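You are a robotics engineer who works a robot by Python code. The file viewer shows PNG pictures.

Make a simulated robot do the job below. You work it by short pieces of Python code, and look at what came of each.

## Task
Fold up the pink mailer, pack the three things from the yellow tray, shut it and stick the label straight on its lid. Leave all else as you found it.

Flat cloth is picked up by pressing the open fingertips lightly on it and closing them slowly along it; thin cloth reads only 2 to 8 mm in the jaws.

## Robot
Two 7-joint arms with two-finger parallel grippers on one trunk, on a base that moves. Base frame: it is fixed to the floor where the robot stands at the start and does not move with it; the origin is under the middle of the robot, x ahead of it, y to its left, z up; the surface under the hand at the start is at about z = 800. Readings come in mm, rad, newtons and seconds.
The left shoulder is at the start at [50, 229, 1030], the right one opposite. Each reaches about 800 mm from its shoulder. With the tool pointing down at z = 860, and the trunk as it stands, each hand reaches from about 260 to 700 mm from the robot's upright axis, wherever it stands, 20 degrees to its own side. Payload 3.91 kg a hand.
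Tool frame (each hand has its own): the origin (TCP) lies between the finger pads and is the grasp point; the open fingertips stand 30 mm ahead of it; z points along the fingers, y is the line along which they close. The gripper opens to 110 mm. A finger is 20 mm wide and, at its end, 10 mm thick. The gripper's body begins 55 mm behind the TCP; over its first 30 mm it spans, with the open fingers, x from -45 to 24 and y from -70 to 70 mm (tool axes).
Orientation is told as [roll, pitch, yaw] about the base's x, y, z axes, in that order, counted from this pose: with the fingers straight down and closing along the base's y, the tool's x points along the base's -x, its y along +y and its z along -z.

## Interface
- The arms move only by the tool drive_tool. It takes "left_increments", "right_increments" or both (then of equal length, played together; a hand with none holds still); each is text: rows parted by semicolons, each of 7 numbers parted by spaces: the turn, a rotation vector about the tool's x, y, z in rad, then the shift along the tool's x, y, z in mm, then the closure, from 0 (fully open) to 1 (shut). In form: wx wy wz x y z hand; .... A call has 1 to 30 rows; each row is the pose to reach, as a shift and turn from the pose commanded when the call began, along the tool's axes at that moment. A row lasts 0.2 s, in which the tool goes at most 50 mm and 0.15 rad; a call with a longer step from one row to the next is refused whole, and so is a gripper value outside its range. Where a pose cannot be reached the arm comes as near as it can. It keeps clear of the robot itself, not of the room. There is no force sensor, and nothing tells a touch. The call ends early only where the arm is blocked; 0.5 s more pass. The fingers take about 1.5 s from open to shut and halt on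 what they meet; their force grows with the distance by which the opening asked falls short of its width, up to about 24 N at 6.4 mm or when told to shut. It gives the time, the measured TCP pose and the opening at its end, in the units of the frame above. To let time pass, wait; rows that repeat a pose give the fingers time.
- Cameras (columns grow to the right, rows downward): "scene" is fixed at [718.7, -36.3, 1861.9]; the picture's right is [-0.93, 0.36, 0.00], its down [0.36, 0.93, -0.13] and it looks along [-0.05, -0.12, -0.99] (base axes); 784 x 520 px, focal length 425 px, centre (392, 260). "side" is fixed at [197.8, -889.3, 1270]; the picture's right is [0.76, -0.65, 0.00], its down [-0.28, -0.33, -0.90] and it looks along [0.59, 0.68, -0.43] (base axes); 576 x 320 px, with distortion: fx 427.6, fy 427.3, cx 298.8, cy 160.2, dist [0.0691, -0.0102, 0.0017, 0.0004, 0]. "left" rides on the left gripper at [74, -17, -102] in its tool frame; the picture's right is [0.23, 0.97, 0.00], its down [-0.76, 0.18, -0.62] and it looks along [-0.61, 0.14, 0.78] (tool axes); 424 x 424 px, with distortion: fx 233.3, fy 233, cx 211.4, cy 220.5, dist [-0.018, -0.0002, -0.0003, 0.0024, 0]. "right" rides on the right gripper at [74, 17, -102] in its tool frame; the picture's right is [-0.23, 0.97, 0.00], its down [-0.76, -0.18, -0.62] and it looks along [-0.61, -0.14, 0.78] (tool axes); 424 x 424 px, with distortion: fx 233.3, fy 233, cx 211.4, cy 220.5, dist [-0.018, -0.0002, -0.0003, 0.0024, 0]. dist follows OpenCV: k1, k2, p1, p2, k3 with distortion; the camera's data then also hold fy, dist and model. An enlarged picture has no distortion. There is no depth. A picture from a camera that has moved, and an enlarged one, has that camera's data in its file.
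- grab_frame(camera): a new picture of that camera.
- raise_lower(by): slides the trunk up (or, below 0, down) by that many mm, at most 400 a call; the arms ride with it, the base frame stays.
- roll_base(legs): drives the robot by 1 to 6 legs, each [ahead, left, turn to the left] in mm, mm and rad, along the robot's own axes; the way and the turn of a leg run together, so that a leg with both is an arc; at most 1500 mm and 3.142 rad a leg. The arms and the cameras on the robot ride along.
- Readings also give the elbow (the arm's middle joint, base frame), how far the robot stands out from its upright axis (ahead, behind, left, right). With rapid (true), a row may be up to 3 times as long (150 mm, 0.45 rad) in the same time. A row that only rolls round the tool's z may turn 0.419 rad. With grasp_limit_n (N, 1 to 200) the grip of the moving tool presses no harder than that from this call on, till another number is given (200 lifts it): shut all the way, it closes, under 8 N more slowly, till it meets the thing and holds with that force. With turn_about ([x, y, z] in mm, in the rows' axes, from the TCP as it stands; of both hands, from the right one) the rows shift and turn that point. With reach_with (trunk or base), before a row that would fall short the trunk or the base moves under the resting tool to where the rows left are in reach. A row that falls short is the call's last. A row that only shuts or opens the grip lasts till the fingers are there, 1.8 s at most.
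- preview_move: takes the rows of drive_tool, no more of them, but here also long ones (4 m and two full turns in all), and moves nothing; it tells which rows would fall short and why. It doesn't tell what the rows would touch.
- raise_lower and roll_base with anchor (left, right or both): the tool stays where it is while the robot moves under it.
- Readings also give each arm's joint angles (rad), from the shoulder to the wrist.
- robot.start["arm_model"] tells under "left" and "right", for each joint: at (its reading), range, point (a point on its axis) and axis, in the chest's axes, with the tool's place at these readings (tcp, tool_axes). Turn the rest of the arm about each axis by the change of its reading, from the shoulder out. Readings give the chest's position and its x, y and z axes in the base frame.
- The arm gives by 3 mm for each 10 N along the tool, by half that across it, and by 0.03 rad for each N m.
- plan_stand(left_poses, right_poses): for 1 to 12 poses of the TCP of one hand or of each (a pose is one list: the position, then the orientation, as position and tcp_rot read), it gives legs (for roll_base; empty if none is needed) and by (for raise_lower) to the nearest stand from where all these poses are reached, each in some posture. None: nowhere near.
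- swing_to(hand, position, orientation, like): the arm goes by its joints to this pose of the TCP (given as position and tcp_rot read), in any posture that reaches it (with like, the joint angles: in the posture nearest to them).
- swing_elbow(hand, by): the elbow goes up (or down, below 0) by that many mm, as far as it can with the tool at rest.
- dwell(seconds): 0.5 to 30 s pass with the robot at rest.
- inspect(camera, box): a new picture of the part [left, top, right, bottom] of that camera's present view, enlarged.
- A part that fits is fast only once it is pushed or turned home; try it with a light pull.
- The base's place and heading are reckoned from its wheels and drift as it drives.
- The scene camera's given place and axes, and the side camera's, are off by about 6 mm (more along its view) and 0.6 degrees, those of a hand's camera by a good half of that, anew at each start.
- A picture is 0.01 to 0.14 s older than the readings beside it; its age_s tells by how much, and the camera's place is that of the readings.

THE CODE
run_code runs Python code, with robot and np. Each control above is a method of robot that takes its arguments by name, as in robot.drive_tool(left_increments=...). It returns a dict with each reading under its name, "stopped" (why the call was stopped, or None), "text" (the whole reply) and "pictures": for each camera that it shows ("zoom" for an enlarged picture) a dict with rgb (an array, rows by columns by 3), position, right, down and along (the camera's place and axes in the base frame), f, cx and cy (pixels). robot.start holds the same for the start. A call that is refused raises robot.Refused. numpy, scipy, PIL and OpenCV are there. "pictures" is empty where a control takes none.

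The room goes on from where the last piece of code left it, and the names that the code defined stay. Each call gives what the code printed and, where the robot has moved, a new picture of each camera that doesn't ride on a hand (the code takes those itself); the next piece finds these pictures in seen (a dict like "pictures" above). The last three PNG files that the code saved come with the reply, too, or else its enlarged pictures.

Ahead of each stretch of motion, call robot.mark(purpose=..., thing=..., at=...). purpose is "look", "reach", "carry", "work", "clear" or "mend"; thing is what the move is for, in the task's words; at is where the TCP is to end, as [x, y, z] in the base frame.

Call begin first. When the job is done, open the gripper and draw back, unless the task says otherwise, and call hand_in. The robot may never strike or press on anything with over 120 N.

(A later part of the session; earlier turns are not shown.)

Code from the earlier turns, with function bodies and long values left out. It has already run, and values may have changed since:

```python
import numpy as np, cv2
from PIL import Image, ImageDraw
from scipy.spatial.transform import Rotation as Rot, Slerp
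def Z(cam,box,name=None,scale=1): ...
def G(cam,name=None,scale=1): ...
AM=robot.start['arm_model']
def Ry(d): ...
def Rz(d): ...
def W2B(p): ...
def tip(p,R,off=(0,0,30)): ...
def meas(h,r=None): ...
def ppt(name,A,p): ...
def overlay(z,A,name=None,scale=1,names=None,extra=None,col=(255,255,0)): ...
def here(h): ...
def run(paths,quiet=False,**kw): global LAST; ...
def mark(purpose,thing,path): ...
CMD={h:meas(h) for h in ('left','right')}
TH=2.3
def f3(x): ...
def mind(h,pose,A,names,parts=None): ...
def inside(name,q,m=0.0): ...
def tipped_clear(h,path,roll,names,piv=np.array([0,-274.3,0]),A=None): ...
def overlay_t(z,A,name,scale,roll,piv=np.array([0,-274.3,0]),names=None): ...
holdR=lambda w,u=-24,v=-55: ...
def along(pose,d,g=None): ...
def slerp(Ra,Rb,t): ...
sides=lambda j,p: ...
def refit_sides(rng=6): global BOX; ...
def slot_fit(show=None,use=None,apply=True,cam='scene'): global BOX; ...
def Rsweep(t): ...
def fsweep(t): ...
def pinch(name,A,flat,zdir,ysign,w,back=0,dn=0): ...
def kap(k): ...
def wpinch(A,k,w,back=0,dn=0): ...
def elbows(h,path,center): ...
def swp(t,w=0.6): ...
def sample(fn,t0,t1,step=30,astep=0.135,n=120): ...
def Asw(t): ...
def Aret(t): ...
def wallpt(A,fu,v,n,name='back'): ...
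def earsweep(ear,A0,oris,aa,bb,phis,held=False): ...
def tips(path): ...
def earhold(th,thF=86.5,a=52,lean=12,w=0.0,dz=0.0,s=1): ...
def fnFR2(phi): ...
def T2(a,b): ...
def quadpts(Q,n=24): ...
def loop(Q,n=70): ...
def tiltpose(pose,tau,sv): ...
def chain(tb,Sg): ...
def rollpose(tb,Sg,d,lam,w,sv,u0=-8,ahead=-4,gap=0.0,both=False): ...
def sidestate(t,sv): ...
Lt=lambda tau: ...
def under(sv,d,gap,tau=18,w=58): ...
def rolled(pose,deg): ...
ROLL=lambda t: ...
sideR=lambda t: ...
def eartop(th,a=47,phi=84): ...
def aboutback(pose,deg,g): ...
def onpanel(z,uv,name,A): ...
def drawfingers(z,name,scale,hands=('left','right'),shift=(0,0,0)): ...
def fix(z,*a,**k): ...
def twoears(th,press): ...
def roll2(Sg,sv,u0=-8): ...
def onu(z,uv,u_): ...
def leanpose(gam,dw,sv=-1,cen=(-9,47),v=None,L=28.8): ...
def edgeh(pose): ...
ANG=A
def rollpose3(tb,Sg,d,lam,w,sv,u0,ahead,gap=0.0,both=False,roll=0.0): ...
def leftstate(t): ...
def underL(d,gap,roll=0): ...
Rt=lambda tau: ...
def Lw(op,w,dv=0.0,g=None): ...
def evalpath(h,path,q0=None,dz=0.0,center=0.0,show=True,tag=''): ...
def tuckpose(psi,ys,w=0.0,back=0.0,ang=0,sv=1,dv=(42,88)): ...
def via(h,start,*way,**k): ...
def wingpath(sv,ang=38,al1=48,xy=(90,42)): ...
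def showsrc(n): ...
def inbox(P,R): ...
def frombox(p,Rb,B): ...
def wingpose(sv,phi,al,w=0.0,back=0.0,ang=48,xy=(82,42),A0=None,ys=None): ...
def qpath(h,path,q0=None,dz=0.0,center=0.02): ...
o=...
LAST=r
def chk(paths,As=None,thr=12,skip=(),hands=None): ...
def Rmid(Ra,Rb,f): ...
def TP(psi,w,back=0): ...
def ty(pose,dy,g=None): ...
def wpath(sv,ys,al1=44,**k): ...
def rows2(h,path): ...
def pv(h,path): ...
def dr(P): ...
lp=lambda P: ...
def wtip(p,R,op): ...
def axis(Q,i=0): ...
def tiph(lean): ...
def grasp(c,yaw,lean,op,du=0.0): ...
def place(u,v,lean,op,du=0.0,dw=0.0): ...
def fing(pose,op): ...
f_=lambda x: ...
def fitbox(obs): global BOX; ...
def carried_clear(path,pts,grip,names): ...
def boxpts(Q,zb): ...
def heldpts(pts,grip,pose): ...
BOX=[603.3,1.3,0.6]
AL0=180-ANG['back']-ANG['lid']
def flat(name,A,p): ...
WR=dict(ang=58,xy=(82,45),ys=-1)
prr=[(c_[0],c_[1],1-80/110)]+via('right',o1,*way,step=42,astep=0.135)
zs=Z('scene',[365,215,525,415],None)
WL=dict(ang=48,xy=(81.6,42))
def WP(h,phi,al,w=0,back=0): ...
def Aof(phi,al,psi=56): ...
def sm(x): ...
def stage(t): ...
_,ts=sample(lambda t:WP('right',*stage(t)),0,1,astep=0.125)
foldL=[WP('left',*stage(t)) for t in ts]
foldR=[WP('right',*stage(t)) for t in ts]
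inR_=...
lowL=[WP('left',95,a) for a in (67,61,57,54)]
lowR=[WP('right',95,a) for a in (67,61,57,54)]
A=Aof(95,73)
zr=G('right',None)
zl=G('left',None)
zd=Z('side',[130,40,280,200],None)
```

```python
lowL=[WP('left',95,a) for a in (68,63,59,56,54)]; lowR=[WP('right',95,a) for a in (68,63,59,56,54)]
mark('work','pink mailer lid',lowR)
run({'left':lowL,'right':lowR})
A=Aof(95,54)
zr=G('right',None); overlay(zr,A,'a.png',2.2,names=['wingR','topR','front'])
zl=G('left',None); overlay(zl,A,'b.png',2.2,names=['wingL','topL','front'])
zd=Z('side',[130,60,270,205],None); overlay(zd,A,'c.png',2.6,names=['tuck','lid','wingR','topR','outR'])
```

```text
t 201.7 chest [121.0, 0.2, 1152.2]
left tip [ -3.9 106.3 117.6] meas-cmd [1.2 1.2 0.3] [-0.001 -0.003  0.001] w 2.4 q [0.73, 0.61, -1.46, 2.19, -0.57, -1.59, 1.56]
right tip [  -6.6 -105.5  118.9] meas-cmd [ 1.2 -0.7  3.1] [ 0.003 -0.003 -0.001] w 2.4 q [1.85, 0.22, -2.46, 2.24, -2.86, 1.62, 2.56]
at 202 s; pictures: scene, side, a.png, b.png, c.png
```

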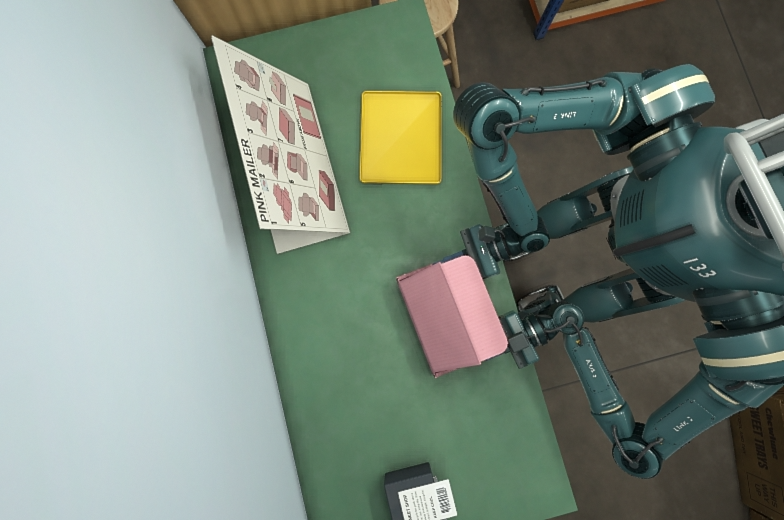

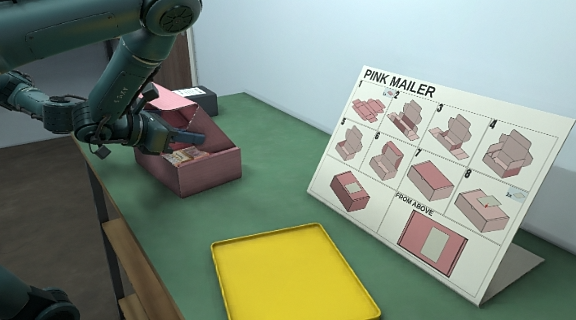

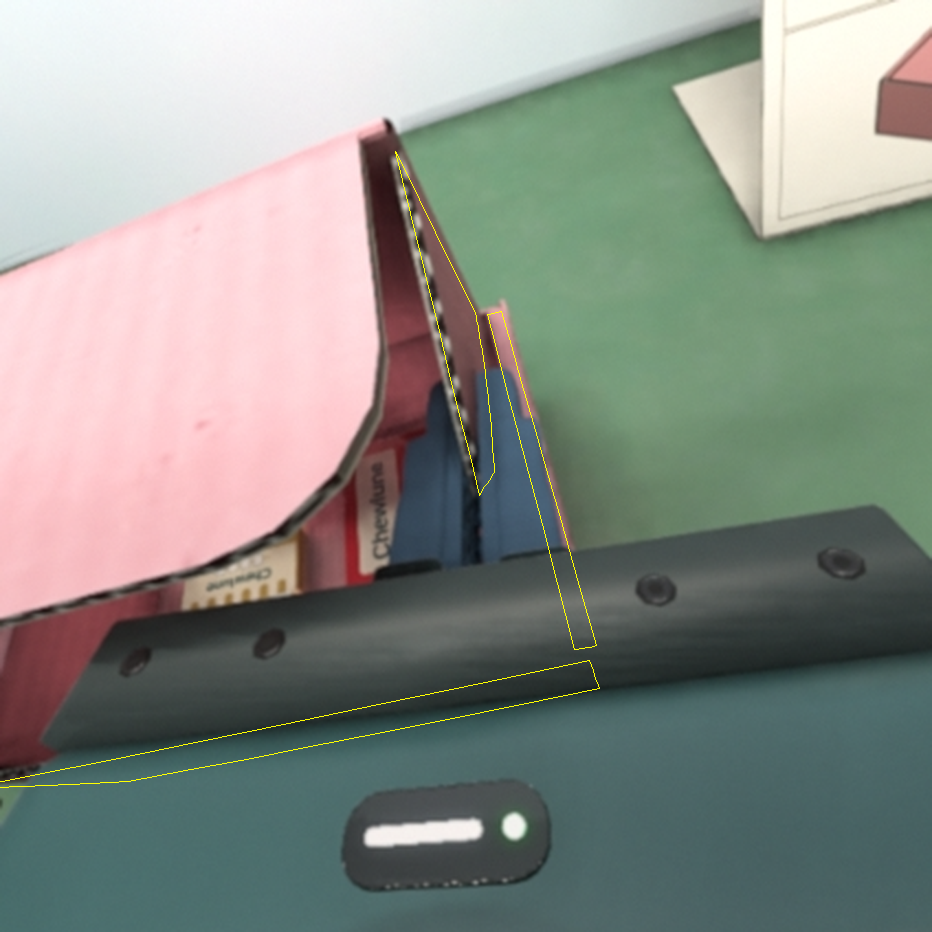

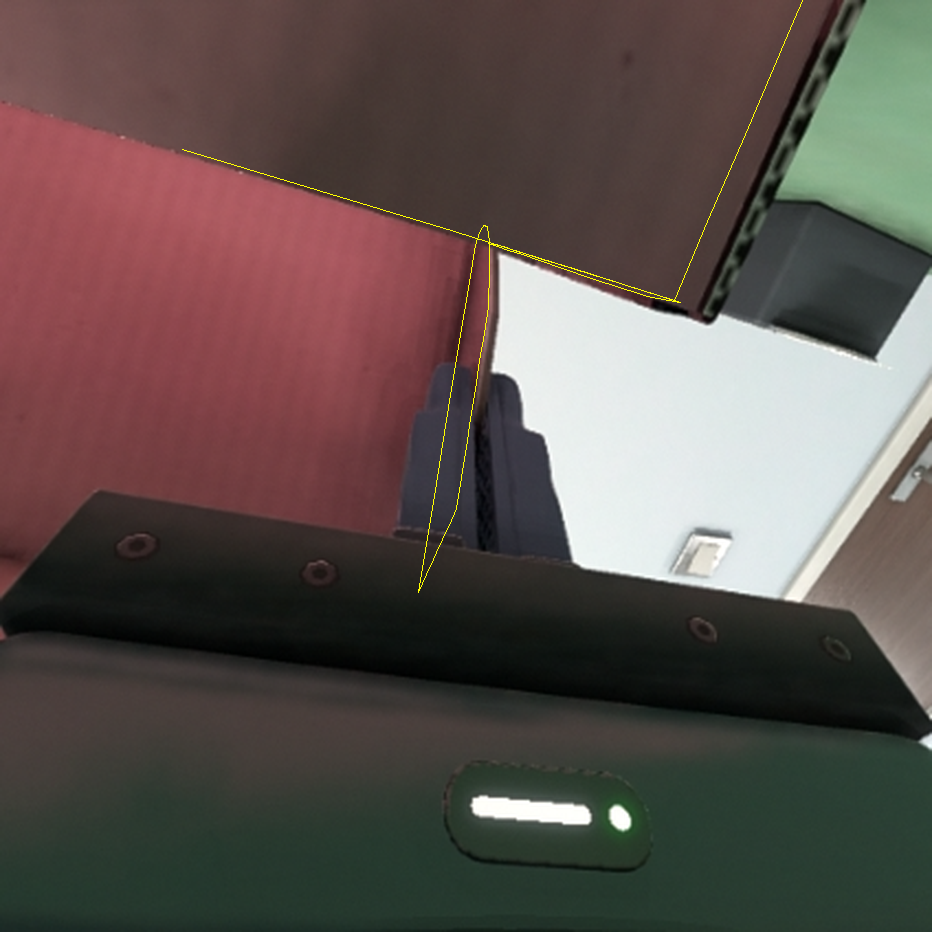

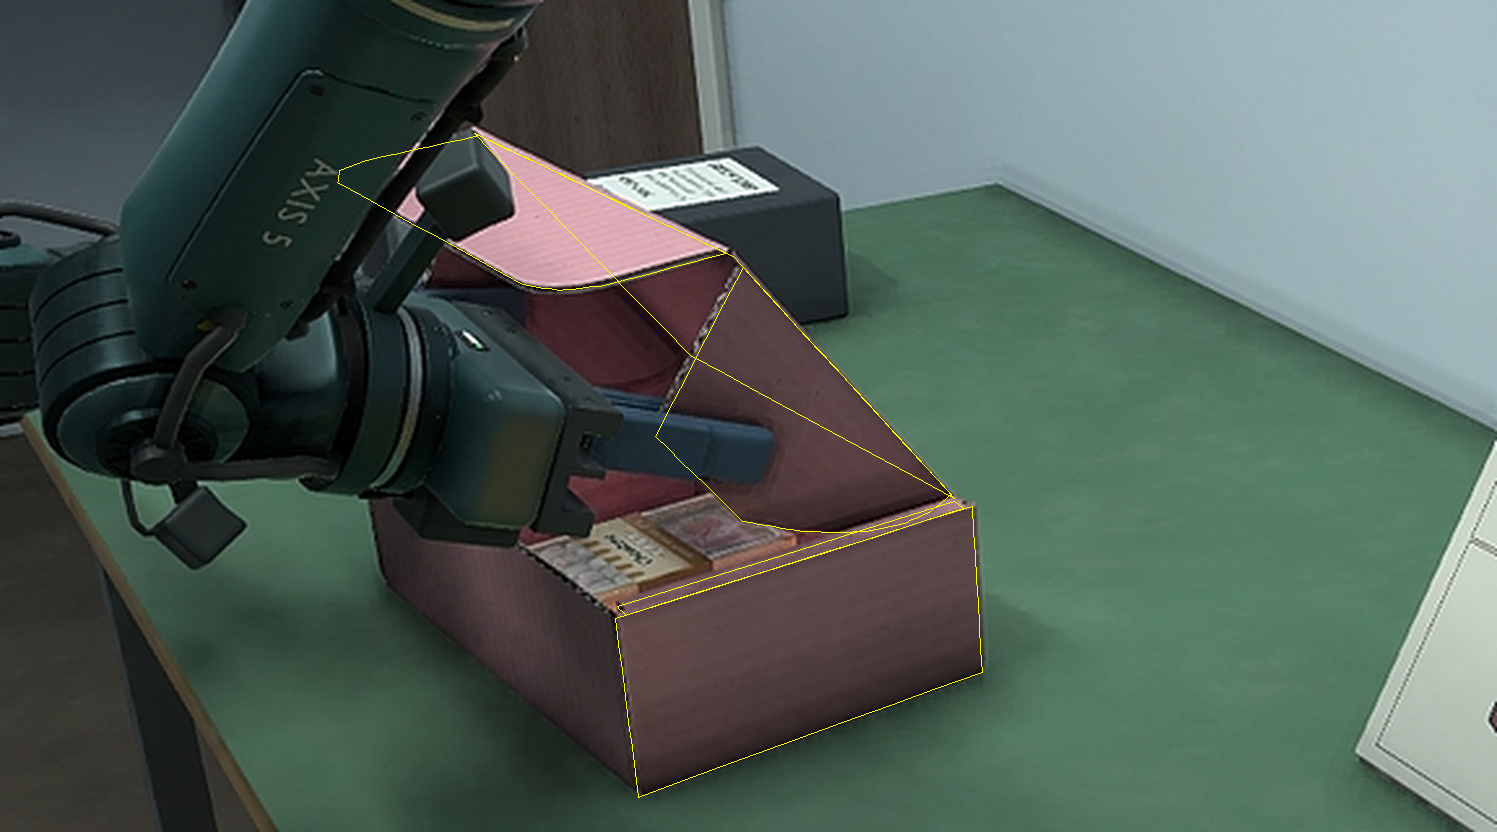

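```python
zs=Z('scene',[385,250,525,390],None); overlay(zs,A,'a.png',2.4,names=['tuck','lid','topR','topL'])
z2=Z('side',[150,120,250,185],'b.png',2.4)
def strad(al,psi,d1=35,d2=42,v=-25,gap1=0.0,gap2=0.0):
    A=Aof(88,al,psi)
    P1=ppt('lid',A,np.array([[299-d1,v,-TH/2-gap1]]))[0]; P2=ppt('tuck',A,np.array([[299+d2,v,-TH/2-gap2]]))[0]
    y=P1-P2; op=np.linalg.norm(y); y/=op; x=np.array([0,1.,0]); z=np.cross(x,y)
    return (*tip((P1+P2)/2,np.c_[x,y,z]),1-op/110)
def desc(p):
    Rb=Rz(-BOX[2])@p[1]; op=110*(1-p[2]); t=W2B(p[0]+p[1]@[0,0,30])
    return 'lean %.0f op %.1f top %s front %s'%(np.degrees(np.arctan2(Rb[0,2],-Rb[2,2])),op,(t+Rb[:,1]*op/2)[[0,2]].round(1),(t-Rb[:,1]*op/2)[[0,2]].round(1))
def ttip(al,psi): return ppt('tuck',Aof(88,al,psi),np.array([[367.6,0,-TH/2]]))[0][[0,2]].round(1)
for al,psi in [(46,56),(44,70),(40,85),(36,98),(32,106),(29,108),(27,108),(25,108),(23,107),(21,106)]:
    p=strad(al,psi); print(al,psi,desc(p),'tip',ttip(al,psi),round(mind('right',p,Aof(88,al,psi),['front']),1))
print(ppt('front',ANG,np.array([[-150.7,0,TH/2]])).round(1),ppt('lid',Aof(88,0,90),np.array([[150.6,0,-TH/2],[299,0,-TH/2]])).round(1),ttip(0,90))
```

```text
46 56 lean -15 op 69.1 top [ -1.3 158.1] front [-68.  176.3] tip [-94.2 171.7] 99.7
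44 70 lean -5 op 64.5 top [ -4.1 155.3] front [-68.4 161.5] tip [-92.3 149.8] 84.9
40 85 lean 7 op 58.5 top [ -9.5 149.5] front [-67.5 142.3] tip [-86.4 123.4] 64.0
36 98 lean 19 op 52.5 top [-14.4 143.3] front [-64.1 126.4] tip [-76.6 102.9] 46.3
32 106 lean 28 op 48.5 top [-18.9 136.8] front [-61.9 114.3] tip [-69.2  88.8] 33.2
29 108 lean 32 op 47.5 top [-22.  131.7] front [-62.3 106.7] tip [-67.4  80.6] 25.1
27 108 lean 34 op 47.5 top [-23.9 128.3] front [-63.3 101.8] tip [-67.4  75.5] 19.9
25 108 lean 36 op 47.5 top [-25.6 124.7] front [-64.1  96.9] tip [-67.3  70.5] 14.7
23 107 lean 37 op 48.0 top [-27.3 121.1] front [-65.5  92.1] tip [-68.3  65.6] 9.6
21 106 lean 39 op 48.5 top [-28.8 117.5] front [-66.7  87.2] tip [-69.   60.7] 4.4
[[-75.6   0.   75.9]] [[ 76.7   0.   76.9]
 [-71.7   0.   76.9]] [-72.9   7.1]
at 202 s; pictures: a.png, b.png
```

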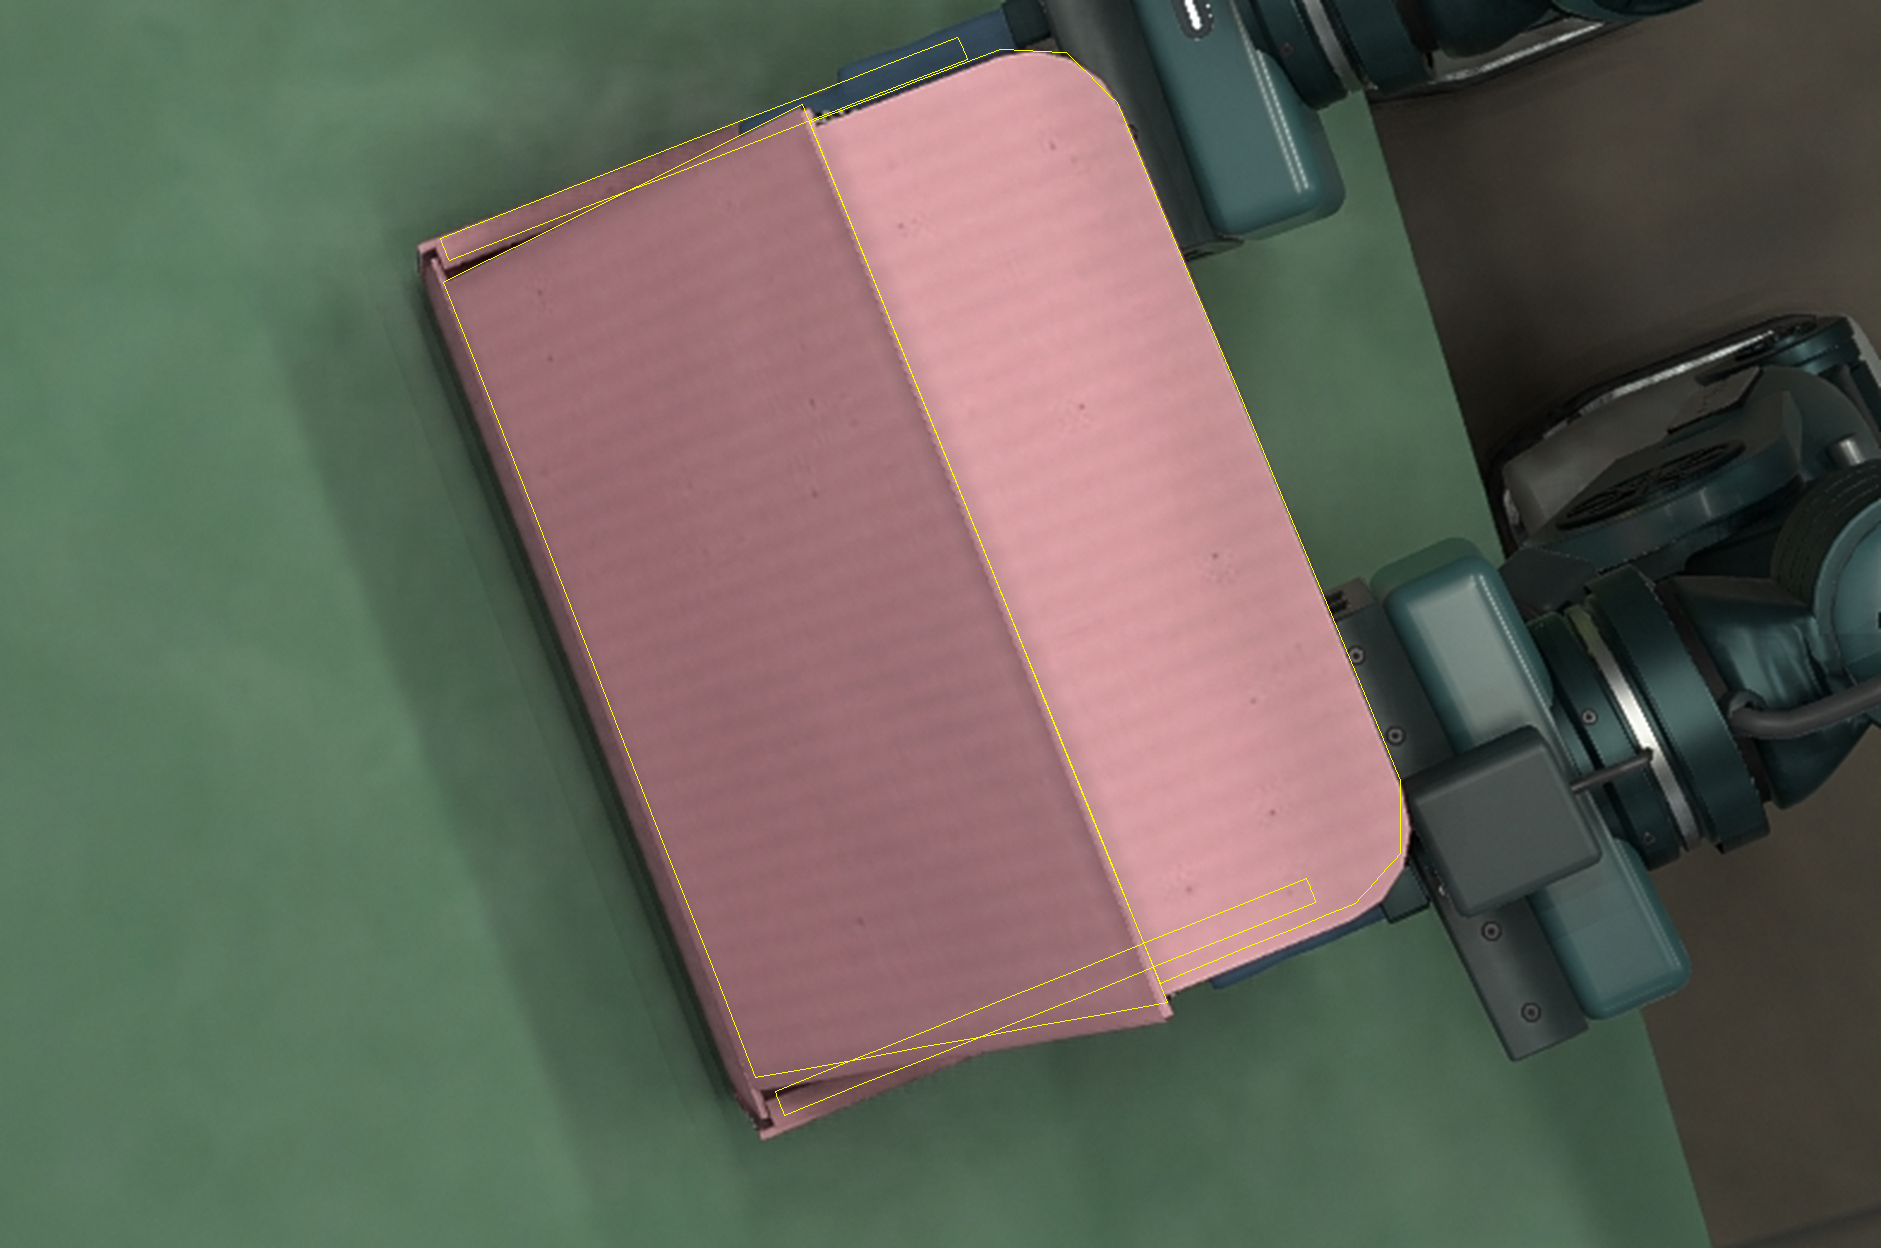

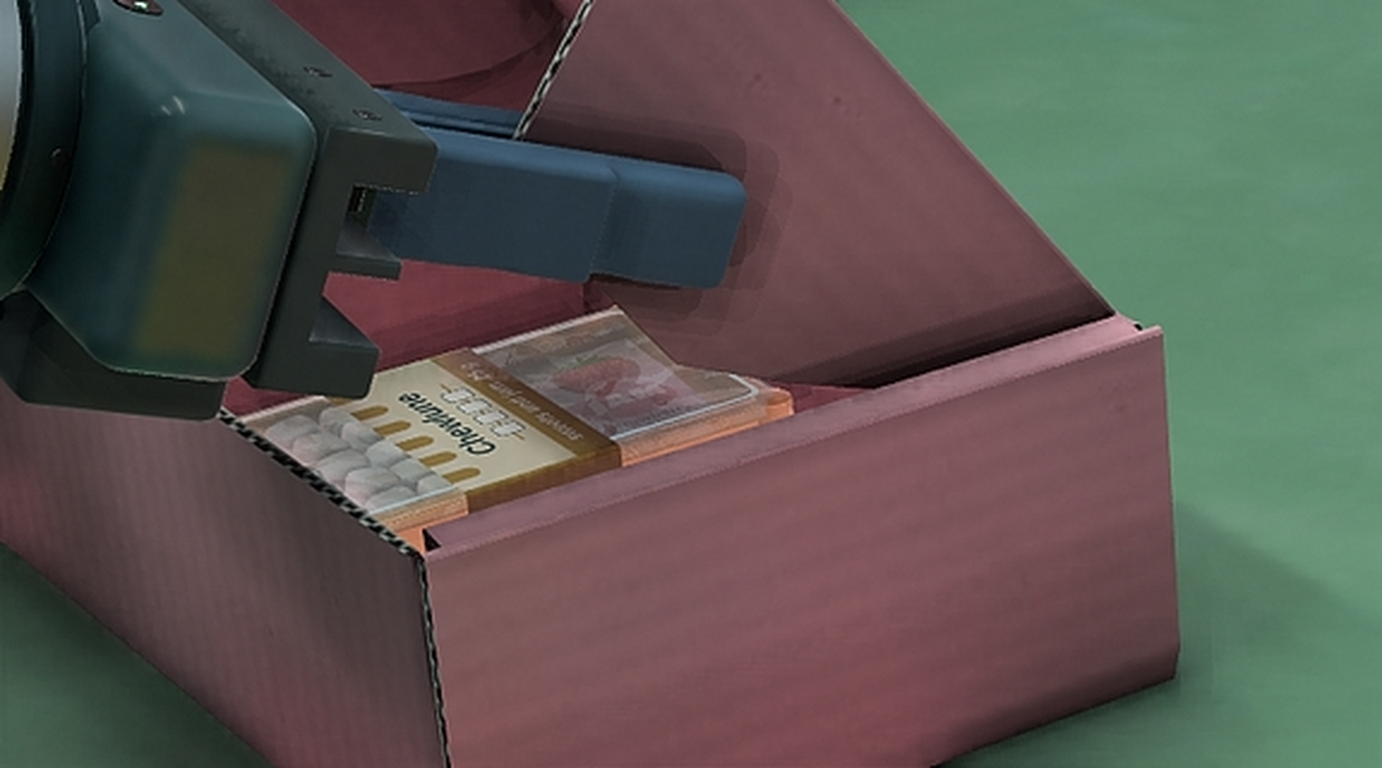

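```python
z2=Z('side',[165,95,215,135],None)
im=np.clip(z2['rgb'].astype(float)*2.0,0,255).astype(np.uint8); z2b=dict(z2,rgb=im); overlay(z2b,A,'a.png',2.4,names=['wingL','topL'])
Image.fromarray(im).resize((im.shape[1]*12//5,im.shape[0]*12//5),Image.LANCZOS).save('b.png')
AL1=46
dn=[WP('right',93,52.5),WP('right',90,51.5)]
rel0=WP('right',89,51.5,18); out1=WP('right',89,51.5,20,50)
S0=strad(AL1,56,gap1=3,gap2=3); Spre=along(S0,22)
def box_pose(p,R,op): return (*tip(p,Rz(-BOX[2])@R),1-op/110)
m1=box_pose((-88,-140,165),Rmid(out1[1],S0[1],0.22),35)
m2=box_pose((-72,-120,212),Rmid(out1[1],S0[1],0.55),55)
m3=box_pose((-44,-62,210),Rmid(out1[1],S0[1],0.86),72)
way=[out1,m1,m2,m3,Spre]
pr=dn+[rel0]+via('right',rel0,*way,step=40,astep=0.135); print(len(pr)); tips(pr)
dense=via('right',rel0,*way,step=8,astep=0.03)
Lh=WP('left',88.5,AL1)
for al in (51.5,AL1): chk({'right':dense,'left':[WP('left',88.5,al)]*len(dense)},[Aof(88.5,al)]*len(dense),thr=22)
close=[strad(*x) for x in [(46,56),(44,70),(40,85),(36,98),(32,106),(29,108),(25,108),(23,107)]]
pv('right',pr+close)
```

```text
22
[[-9, -106, 113], [-10, -109, 112], [-10, -110, 112], [-39, -110, 121], [-58, -110, 130], [-69, -115, 139], [-78, -126, 148], [-85, -137, 158], [-88, -140, 167], [-88, -137, 178], [-85, -134, 191], [-81, -130, 202], [-76, -125, 210], [-72, -119, 212], [-67, -112, 211], [-62, -101, 211], [-56, -88, 210], [-50, -75, 210], [-44, -62, 210], [-39, -50, 206], [-33, -37, 199], [-28, -25, 191]]
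reach {'left': (np.float64(0.31), 'j4', 0), 'right short': [(0, 4, 0.04), (1, 4, 0.03), (2, 3, 0.03), (3, 3, 0.03), (4, 3, 0.02), (5, 2, 0.02), (11, 2, 0.02), (12, 3, 0.02), (13, 3, 0.03), (14, 5, 0.03), (15, 8, 0.04), (16, 13, 0.05), (17, 17, 0.05), (18, 22, 0.06), (19, 26, 0.06), (20, 29, 0.06), (21, 32, 0.06), (22, 34, 0.06), (23, 35, 0.06), (24, 36, 0.06), (25, 36, 0.05), (26, 36, 0.05), (27, 31, 0.08), (28, 29, 0.08), (29, 26, 0.08), (30, 24, 0.07), (31, 21, 0.07), (32, 18, 0.06), (33, 15, 0.05), (34, 11, 0.04), (35, 8, 0.03), (36, 5, 0.02)], 'right': (np.float64(0.0), 'j3', 0)}
{'left fing wingL': (-1.1, 83), 'left body tuck': (15.1, 83), 'right fing lid': (9.9, 83), 'right fing tuck': (11.1, 83), 'right fing wingR': (7.3, 1), 'right body tuck': (21.2, 0)}
reach {'left': (np.float64(0.37), 'j4', 0), 'right short': [(0, 4, 0.04), (1, 4, 0.03), (2, 3, 0.03), (3, 3, 0.03), (4, 3, 0.02), (5, 2, 0.02), (11, 2, 0.02), (12, 3, 0.02), (13, 3, 0.03), (14, 5, 0.03), (15, 8, 0.04), (16, 13, 0.05), (17, 17, 0.05), (18, 22, 0.06), (19, 26, 0.06), (20, 29, 0.06), (21, 32, 0.06), (22, 34, 0.06), (23, 35, 0.06), (24, 36, 0.06), (25, 36, 0.05), (26, 36, 0.05), (27, 31, 0.08), (28, 29, 0.08), (29, 26, 0.08), (30, 24, 0.07), (31, 21, 0.07), (32, 18, 0.06), (33, 15, 0.05), (34, 11, 0.04), (35, 8, 0.03), (36, 5, 0.02)], 'right': (np.float64(0.0), 'j3', 0)}
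{'left fing wingL': (-1.1, 83), 'left fing outL': (18.4, 83), 'left fing topL': (17.7, 0), 'left fing inL': (17.7, 0), 'left body front': (20.1, 83), 'left body tuck': (15.1, 83), 'left body outL': (20.2, 0), 'left body topL': (21.0, 0), 'left body inL': (21.2, 83), 'left cam table': (14.9, 0), 'right fing lid': (21.9, 83), 'right fing tuck': (11.1, 17), 'right fing wingR': (7.5, 1), 'right body tuck': (3.1, 0)}
right hand would fall short: row 2, 3, 4, 6, 7, 8, 9, 10, 11, 12, 13, 14, 15, 16 (row 2: joint 3, 5 at its end (1 is at the shoulder); short by 4.0 mm and 0.052 rad; another posture of the arm reaches the last pose; with reach_with the robot looks for a place from which the rows are in reach)
at 202 s; pictures: scene, side, a.png, b.png
```

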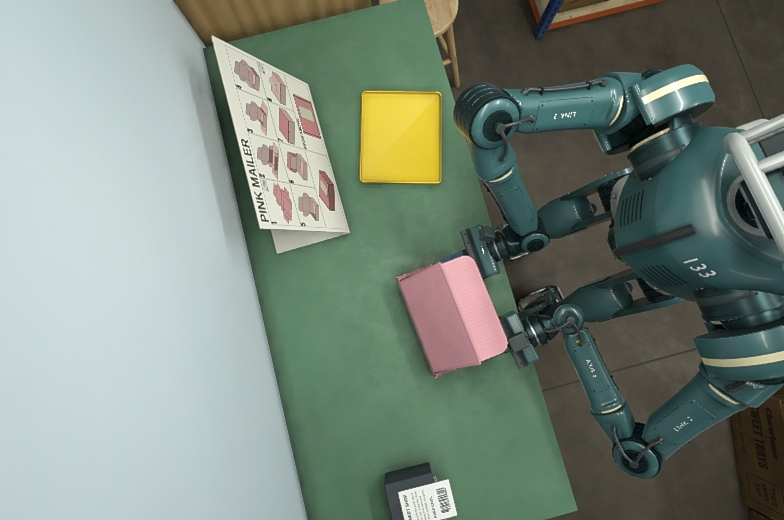

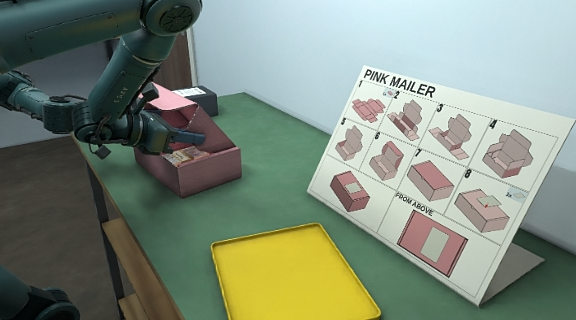

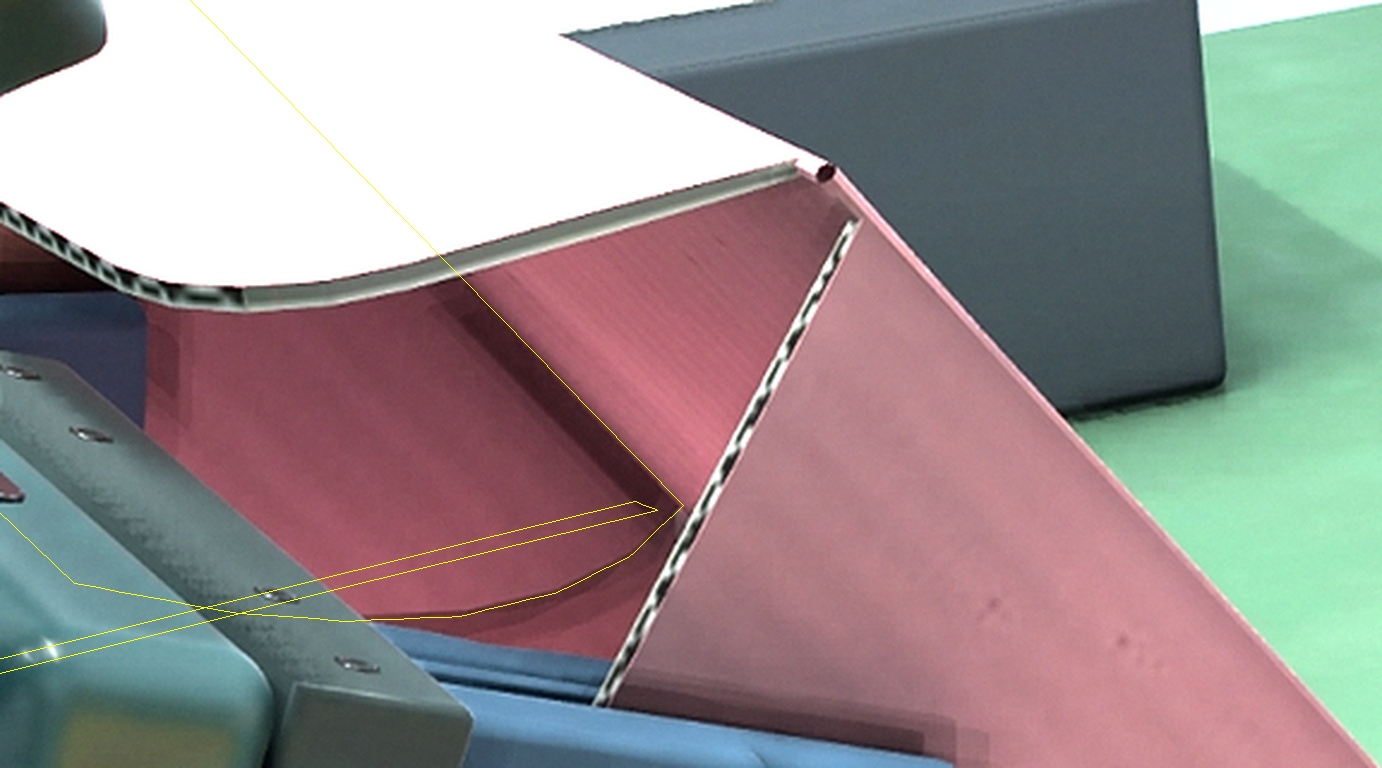

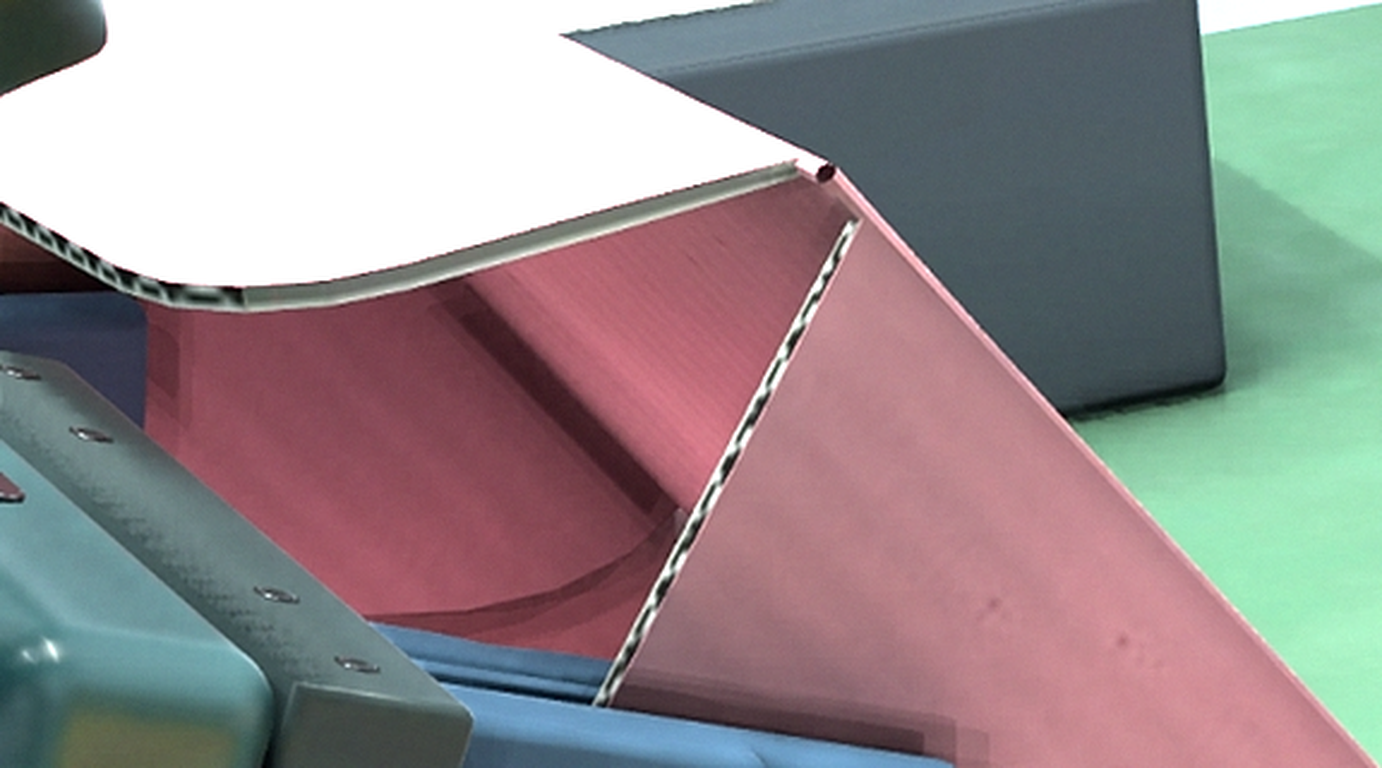

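```python
c_=here('right'); Pm,Rm=meas('right')
def pitch(R,deg): return Rz(BOX[2])@Ry(deg)@Rz(-BOX[2])@R
print((pitch(c_[1],20)[:,2]).round(2),c_[1][:,2].round(2))
rel0=(c_[0]+Rz(BOX[2])@[0,-5,1.5],c_[1],1-20/110)
out1=along(rel0,50); out1=(out1[0],pitch(out1[1],3),1-22/110)
Ra=pitch(c_[1],28); Rb=Rmid(pitch(c_[1],55),S0[1],0.3); Rc_=Rmid(pitch(c_[1],75),S0[1],0.75)
m1=box_pose((-80,-140,160),Ra,30)
m2=box_pose((-70,-128,210),Rb,52)
m3=box_pose((-44,-68,212),Rc_,72)
way=[out1,m1,m2,m3,Spre]
pr=[rel0]+via('right',rel0,*way,step=40,astep=0.135); print(len(pr)); tips(pr)
dense=via('right',rel0,*way,step=8,astep=0.03)
for al in (54,AL1): chk({'right':dense,'left':[WP('left',88.5,al)]*len(dense)},[Aof(88.5,al)]*len(dense),thr=22)
print(len(dense))
pv('right',pr+close)
o=qpath('right',pr+close)
for q,e,pts in o[::3]: print(q.round(2).tolist(),round(e,1),pts[3].round().tolist())
```

```text
[ 0.74 -0.04 -0.67] [ 0.93 -0.04 -0.38]
23
[[-8, -110, 117], [-38, -108, 127], [-56, -108, 136], [-64, -113, 142], [-72, -125, 148], [-77, -136, 155], [-80, -140, 162], [-81, -138, 172], [-80, -136, 183], [-77, -134, 194], [-74, -132, 203], [-71, -129, 209], [-69, -126, 210], [-65, -120, 210], [-60, -111, 211], [-56, -100, 211], [-51, -88, 211], [-47, -77, 212], [-43, -67, 212], [-39, -56, 209], [-35, -45, 204], [-31, -35, 197], [-28, -25, 191]]
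reach {'left': (np.float64(0.29), 'j4', 0), 'right': (np.float64(0.01), 'j4', 22)}
{'left fing wingL': (-1.1, 97), 'left body tuck': (15.1, 97), 'right fing lid': (4.4, 97), 'right fing tuck': (3.9, 39), 'right fing wingR': (6.2, 1), 'right body tuck': (14.1, 0)}
reach {'left': (np.float64(0.37), 'j4', 0), 'right': (np.float64(0.01), 'j4', 22)}
{'left fing wingL': (-1.1, 97), 'left fing outL': (18.4, 97), 'left fing topL': (17.7, 0), 'left fing inL': (17.7, 0), 'left body front': (20.1, 97), 'left body tuck': (15.1, 97), 'left body outL': (20.2, 0), 'left body topL': (21.0, 0), 'left body inL': (21.2, 97), 'left cam table': (14.9, 0), 'right fing lid': (21.9, 97), 'right fing tuck': (-1.0, 13), 'right fing wingR': (5.5, 1), 'right body tuck': (-1.0, 1)}
98
Traceback (most recent call last):
  File "code192", line 16, in <module>
    pv('right',pr+close)
    ~~^^^^^^^^^^^^^^^^^^
  File "code164", line 10, in pv
    def pv(h,path): print(robot.preview_move(**{h+'_increments':rows2(h,path)})['text'])
                          ~~~~~~~~~~~~~~~~~~^^^^^^^^^^^^^^^^^^^^^^^^^^^^^^^^^^^
Refused: the rows must be a list of 1 to 30 entries
at 202 s; pictures: none, as the robot has not moved
```

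```python
import time
rg=np.array(AM['right']['range'])
def build(x):
    out1=along(rel0,48); out1=(out1[0]+Rz(BOX[2])@[0,-x[0],0],pitch(out1[1],x[1]),1-22/110)
    Ra=Rmid(pitch(c_[1],x[5]),S0[1],x[6]); Rb=Rmid(pitch(c_[1],x[10]),S0[1],x[11]); Rc_=Rmid(pitch(c_[1],75),S0[1],x[15])
    return [out1,box_pose(x[2:5],Ra,30),box_pose(x[7:10],Rb,52),box_pose(x[12:15],Rc_,72),Spre]
def cost(x,show=False):
    way=build(x); p=via('right',rel0,*way,step=22,astep=0.1); o=qpath('right',p)
    n=len(p); c=0; dmin=99; mm=9
    L=sum(np.linalg.norm(a[0]-b[0]) for a,b in zip(p[1:],p[:-1]))+120*sum(Rot.from_matrix(a[1]@b[1].T).magnitude() for a,b in zip(p[1:],p[:-1]))
    for i,(pp,(q,e,_)) in enumerate(zip(p,o)):
        f=i/n; als=(54,) if f<0.33 else (54,46) if f<0.62 else (46,)
        d=min(mind('right',pp,Aof(88.5,a),['tuck','lid']+(['wingR'] if f>0.15 else [])) for a in als); 
        m=np.minimum(q-rg[:,0],rg[:,1]-q)[[0,1,2,3,5,6]].min()
        c+=4*max(0,16-d)**2/4+3000*max(0,0.1-m)**2+5*e; dmin=min(dmin,d); mm=min(mm,m)
    if show: print(round(c),round(L),round(dmin,1),round(mm,2),n)
    return c+L*0.5
x=np.array([2,3,-78,-158,158,28,0.05,-66,-140,212,55,0.35,-44,-72,214,0.78]); sg=np.array([2,3,8,8,8,6,.06,8,8,8,6,.08,6,10,5,.06])
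t0=time.time(); best=cost(x,True); print(time.time()-t0)
rng=np.random.default_rng(0); it=0
while time.time()-t0<100:
    y=x+sg*rng.normal(size=16)*(rng.random(16)<0.35); y[0]=np.clip(y[0],0,4); y[1]=np.clip(y[1],0,8); y[[6,11,15]]=np.clip(y[[6,11,15]],0,1)
    c=cost(y); it+=1
    if c<best: best=c; x=y
print(it,x.round(2).tolist()); cost(x,True)
```

```text
133 587 15.2 0.0 29
2.02274751663208
50 [3.23, 8.0, -56.76, -161.92, 164.74, 29.59, 0.04, -79.18, -133.25, 211.69, 65.3, 0.42, -40.41, -81.06, 211.09, 1.0]
17 582 14.9 0.05 32
at 202 s; pictures: none, as the robot has not moved
```

```python
x[15]=0.88
way=build(x)
pr=[rel0]+via('right',rel0,*way,step=40,astep=0.135); print(len(pr)); tips(pr)
print([[round(mind('right',p,Aof(88.5,a),['tuck','lid'])) for p in pr] for a in (54,50,46)])
print([round(mind('right',p,Aof(87,54),['wingR'])) for p in pr])
pv('right',pr+close[::2]+close[-1:])
o=qpath('right',pr+close)
for q,e,pts in o[::2]: print(q.round(2).tolist(),round(e,1),pts[3].round().tolist())
```

```text
22
[[-8, -110, 117], [-40, -110, 125], [-54, -112, 133], [-55, -124, 143], [-55, -144, 152], [-56, -160, 161], [-58, -161, 169], [-61, -159, 178], [-64, -155, 187], [-67, -151, 195], [-71, -146, 203], [-75, -140, 208], [-78, -135, 211], [-79, -130, 212], [-75, -124, 212], [-69, -118, 212], [-61, -110, 212], [-53, -101, 212], [-45, -90, 211], [-39, -78, 211], [-33, -53, 202], [-28, -25, 191]]
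[[14, 22, 25, 16, 16, 26, 26, 25, 20, 16, 16, 19, 23, 25, 25, 23, 15, 5, 6, 6, 6, 4], [2, 14, 12, 3, 10, 25, 27, 25, 20, 18, 22, 27, 30, 31, 32, 29, 18, 13, 14, 16, 16, 13], [-1, 1, -1, -1, 9, 25, 29, 25, 23, 25, 30, 36, 39, 40, 41, 32, 23, 22, 23, 27, 26, 22]]
[5, 7, 12, 10, 17, 31, 35, 39, 45, 53, 60, 67, 65, 59, 49, 36, 21, 10, 10, 17, 42, 73]
every row is in reach
[1.86, 0.22, -2.48, 2.25, -2.86, 1.61, 2.57] 0.0 [468.0, -285.0, 1225.0]
[1.9, 0.34, -2.34, 2.43, -2.7, 1.6, 2.44] 0.0 [456.0, -318.0, 1236.0]
[2.04, 0.62, -2.26, 2.46, -2.45, 1.32, 2.1] 0.0 [410.0, -396.0, 1259.0]
[2.13, 0.78, -2.17, 2.39, -2.06, 1.17, 1.67] 0.0 [372.0, -436.0, 1266.0]
[2.15, 0.82, -2.06, 2.27, -1.69, 1.16, 1.22] 0.0 [365.0, -443.0, 1267.0]
[2.11, 0.78, -1.95, 2.11, -1.39, 1.27, 0.86] 0.0 [376.0, -434.0, 1265.0]
[2.04, 0.69, -1.88, 1.93, -1.19, 1.42, 0.57] 0.0 [398.0, -412.0, 1260.0]
[1.97, 0.63, -1.83, 1.83, -1.13, 1.5, 0.3] 0.0 [413.0, -397.0, 1250.0]
[1.92, 0.55, -1.79, 1.69, -1.11, 1.56, 0.02] 0.0 [430.0, -375.0, 1241.0]
[1.87, 0.45, -1.76, 1.54, -1.09, 1.62, -0.24] 0.0 [447.0, -346.0, 1235.0]
[1.83, 0.31, -1.75, 1.4, -1.08, 1.64, -0.44] 0.0 [463.0, -304.0, 1226.0]
[1.77, 0.23, -1.78, 1.35, -1.11, 1.59, -0.5] 0.0 [472.0, -280.0, 1208.0]
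[1.86, 0.32, -1.87, 1.76, -1.46, 1.3, -0.18] 0.0 [461.0, -307.0, 1232.0]
[1.89, 0.29, -1.99, 2.03, -1.94, 1.23, 0.25] 0.0 [460.0, -301.0, 1240.0]
[1.85, 0.26, -2.05, 2.11, -2.17, 1.3, 0.44] 0.0 [466.0, -291.0, 1226.0]
at 202 s; pictures: scene, side
```

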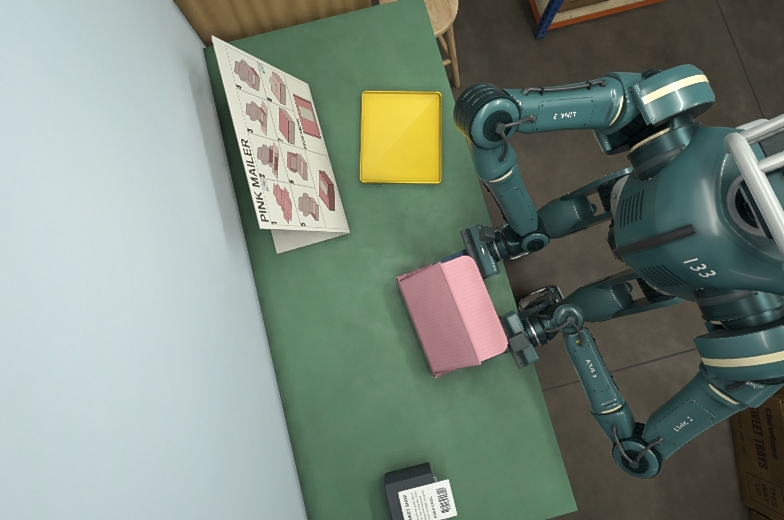

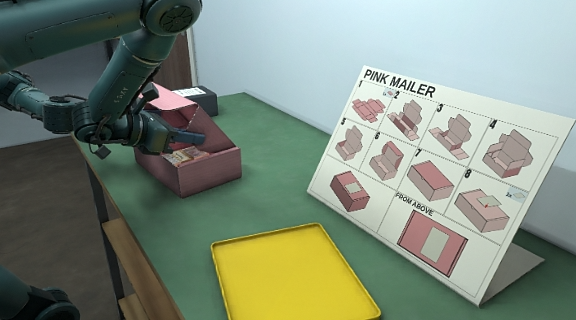

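```python
half=(c_[0]+Rz(BOX[2])@[0,-3.5,0.8],c_[1],1.0)
mark('clear','pink mailer right lid flap',[rel0])
run({'left':[WP('left',91.5,54),WP('left',89,54)],'right':[half,rel0]})
A=Aof(87,54)
zr=G('right',None); overlay(zr,A,'a.png',2.2,names=['wingR','topR'])
z2=Z('side',[150,100,260,205],'b.png',2.4)
zs=Z('scene',[385,250,525,390],None); overlay(zs,A,'c.png',2,names=['tuck','lid','topR','topL'])
```

```text
t 203.0 chest [120.9, 0.3, 1152.6]
left tip [ -5.2 109.8 118.6] meas-cmd [0.1 0.2 1.5] [-0.002 -0.003  0.003] w 2.4 q [0.74, 0.68, -1.48, 2.22, -0.56, -1.5, 1.52]
right tip [  -8.3 -109.5  117.8] meas-cmd [-0.5  0.4  0.6] [ 0.005  0.002 -0.002] w 20.2 q [1.86, 0.22, -2.48, 2.25, -2.86, 1.6, 2.57]
at 203 s; pictures: scene, side, a.png, b.png, c.png
```

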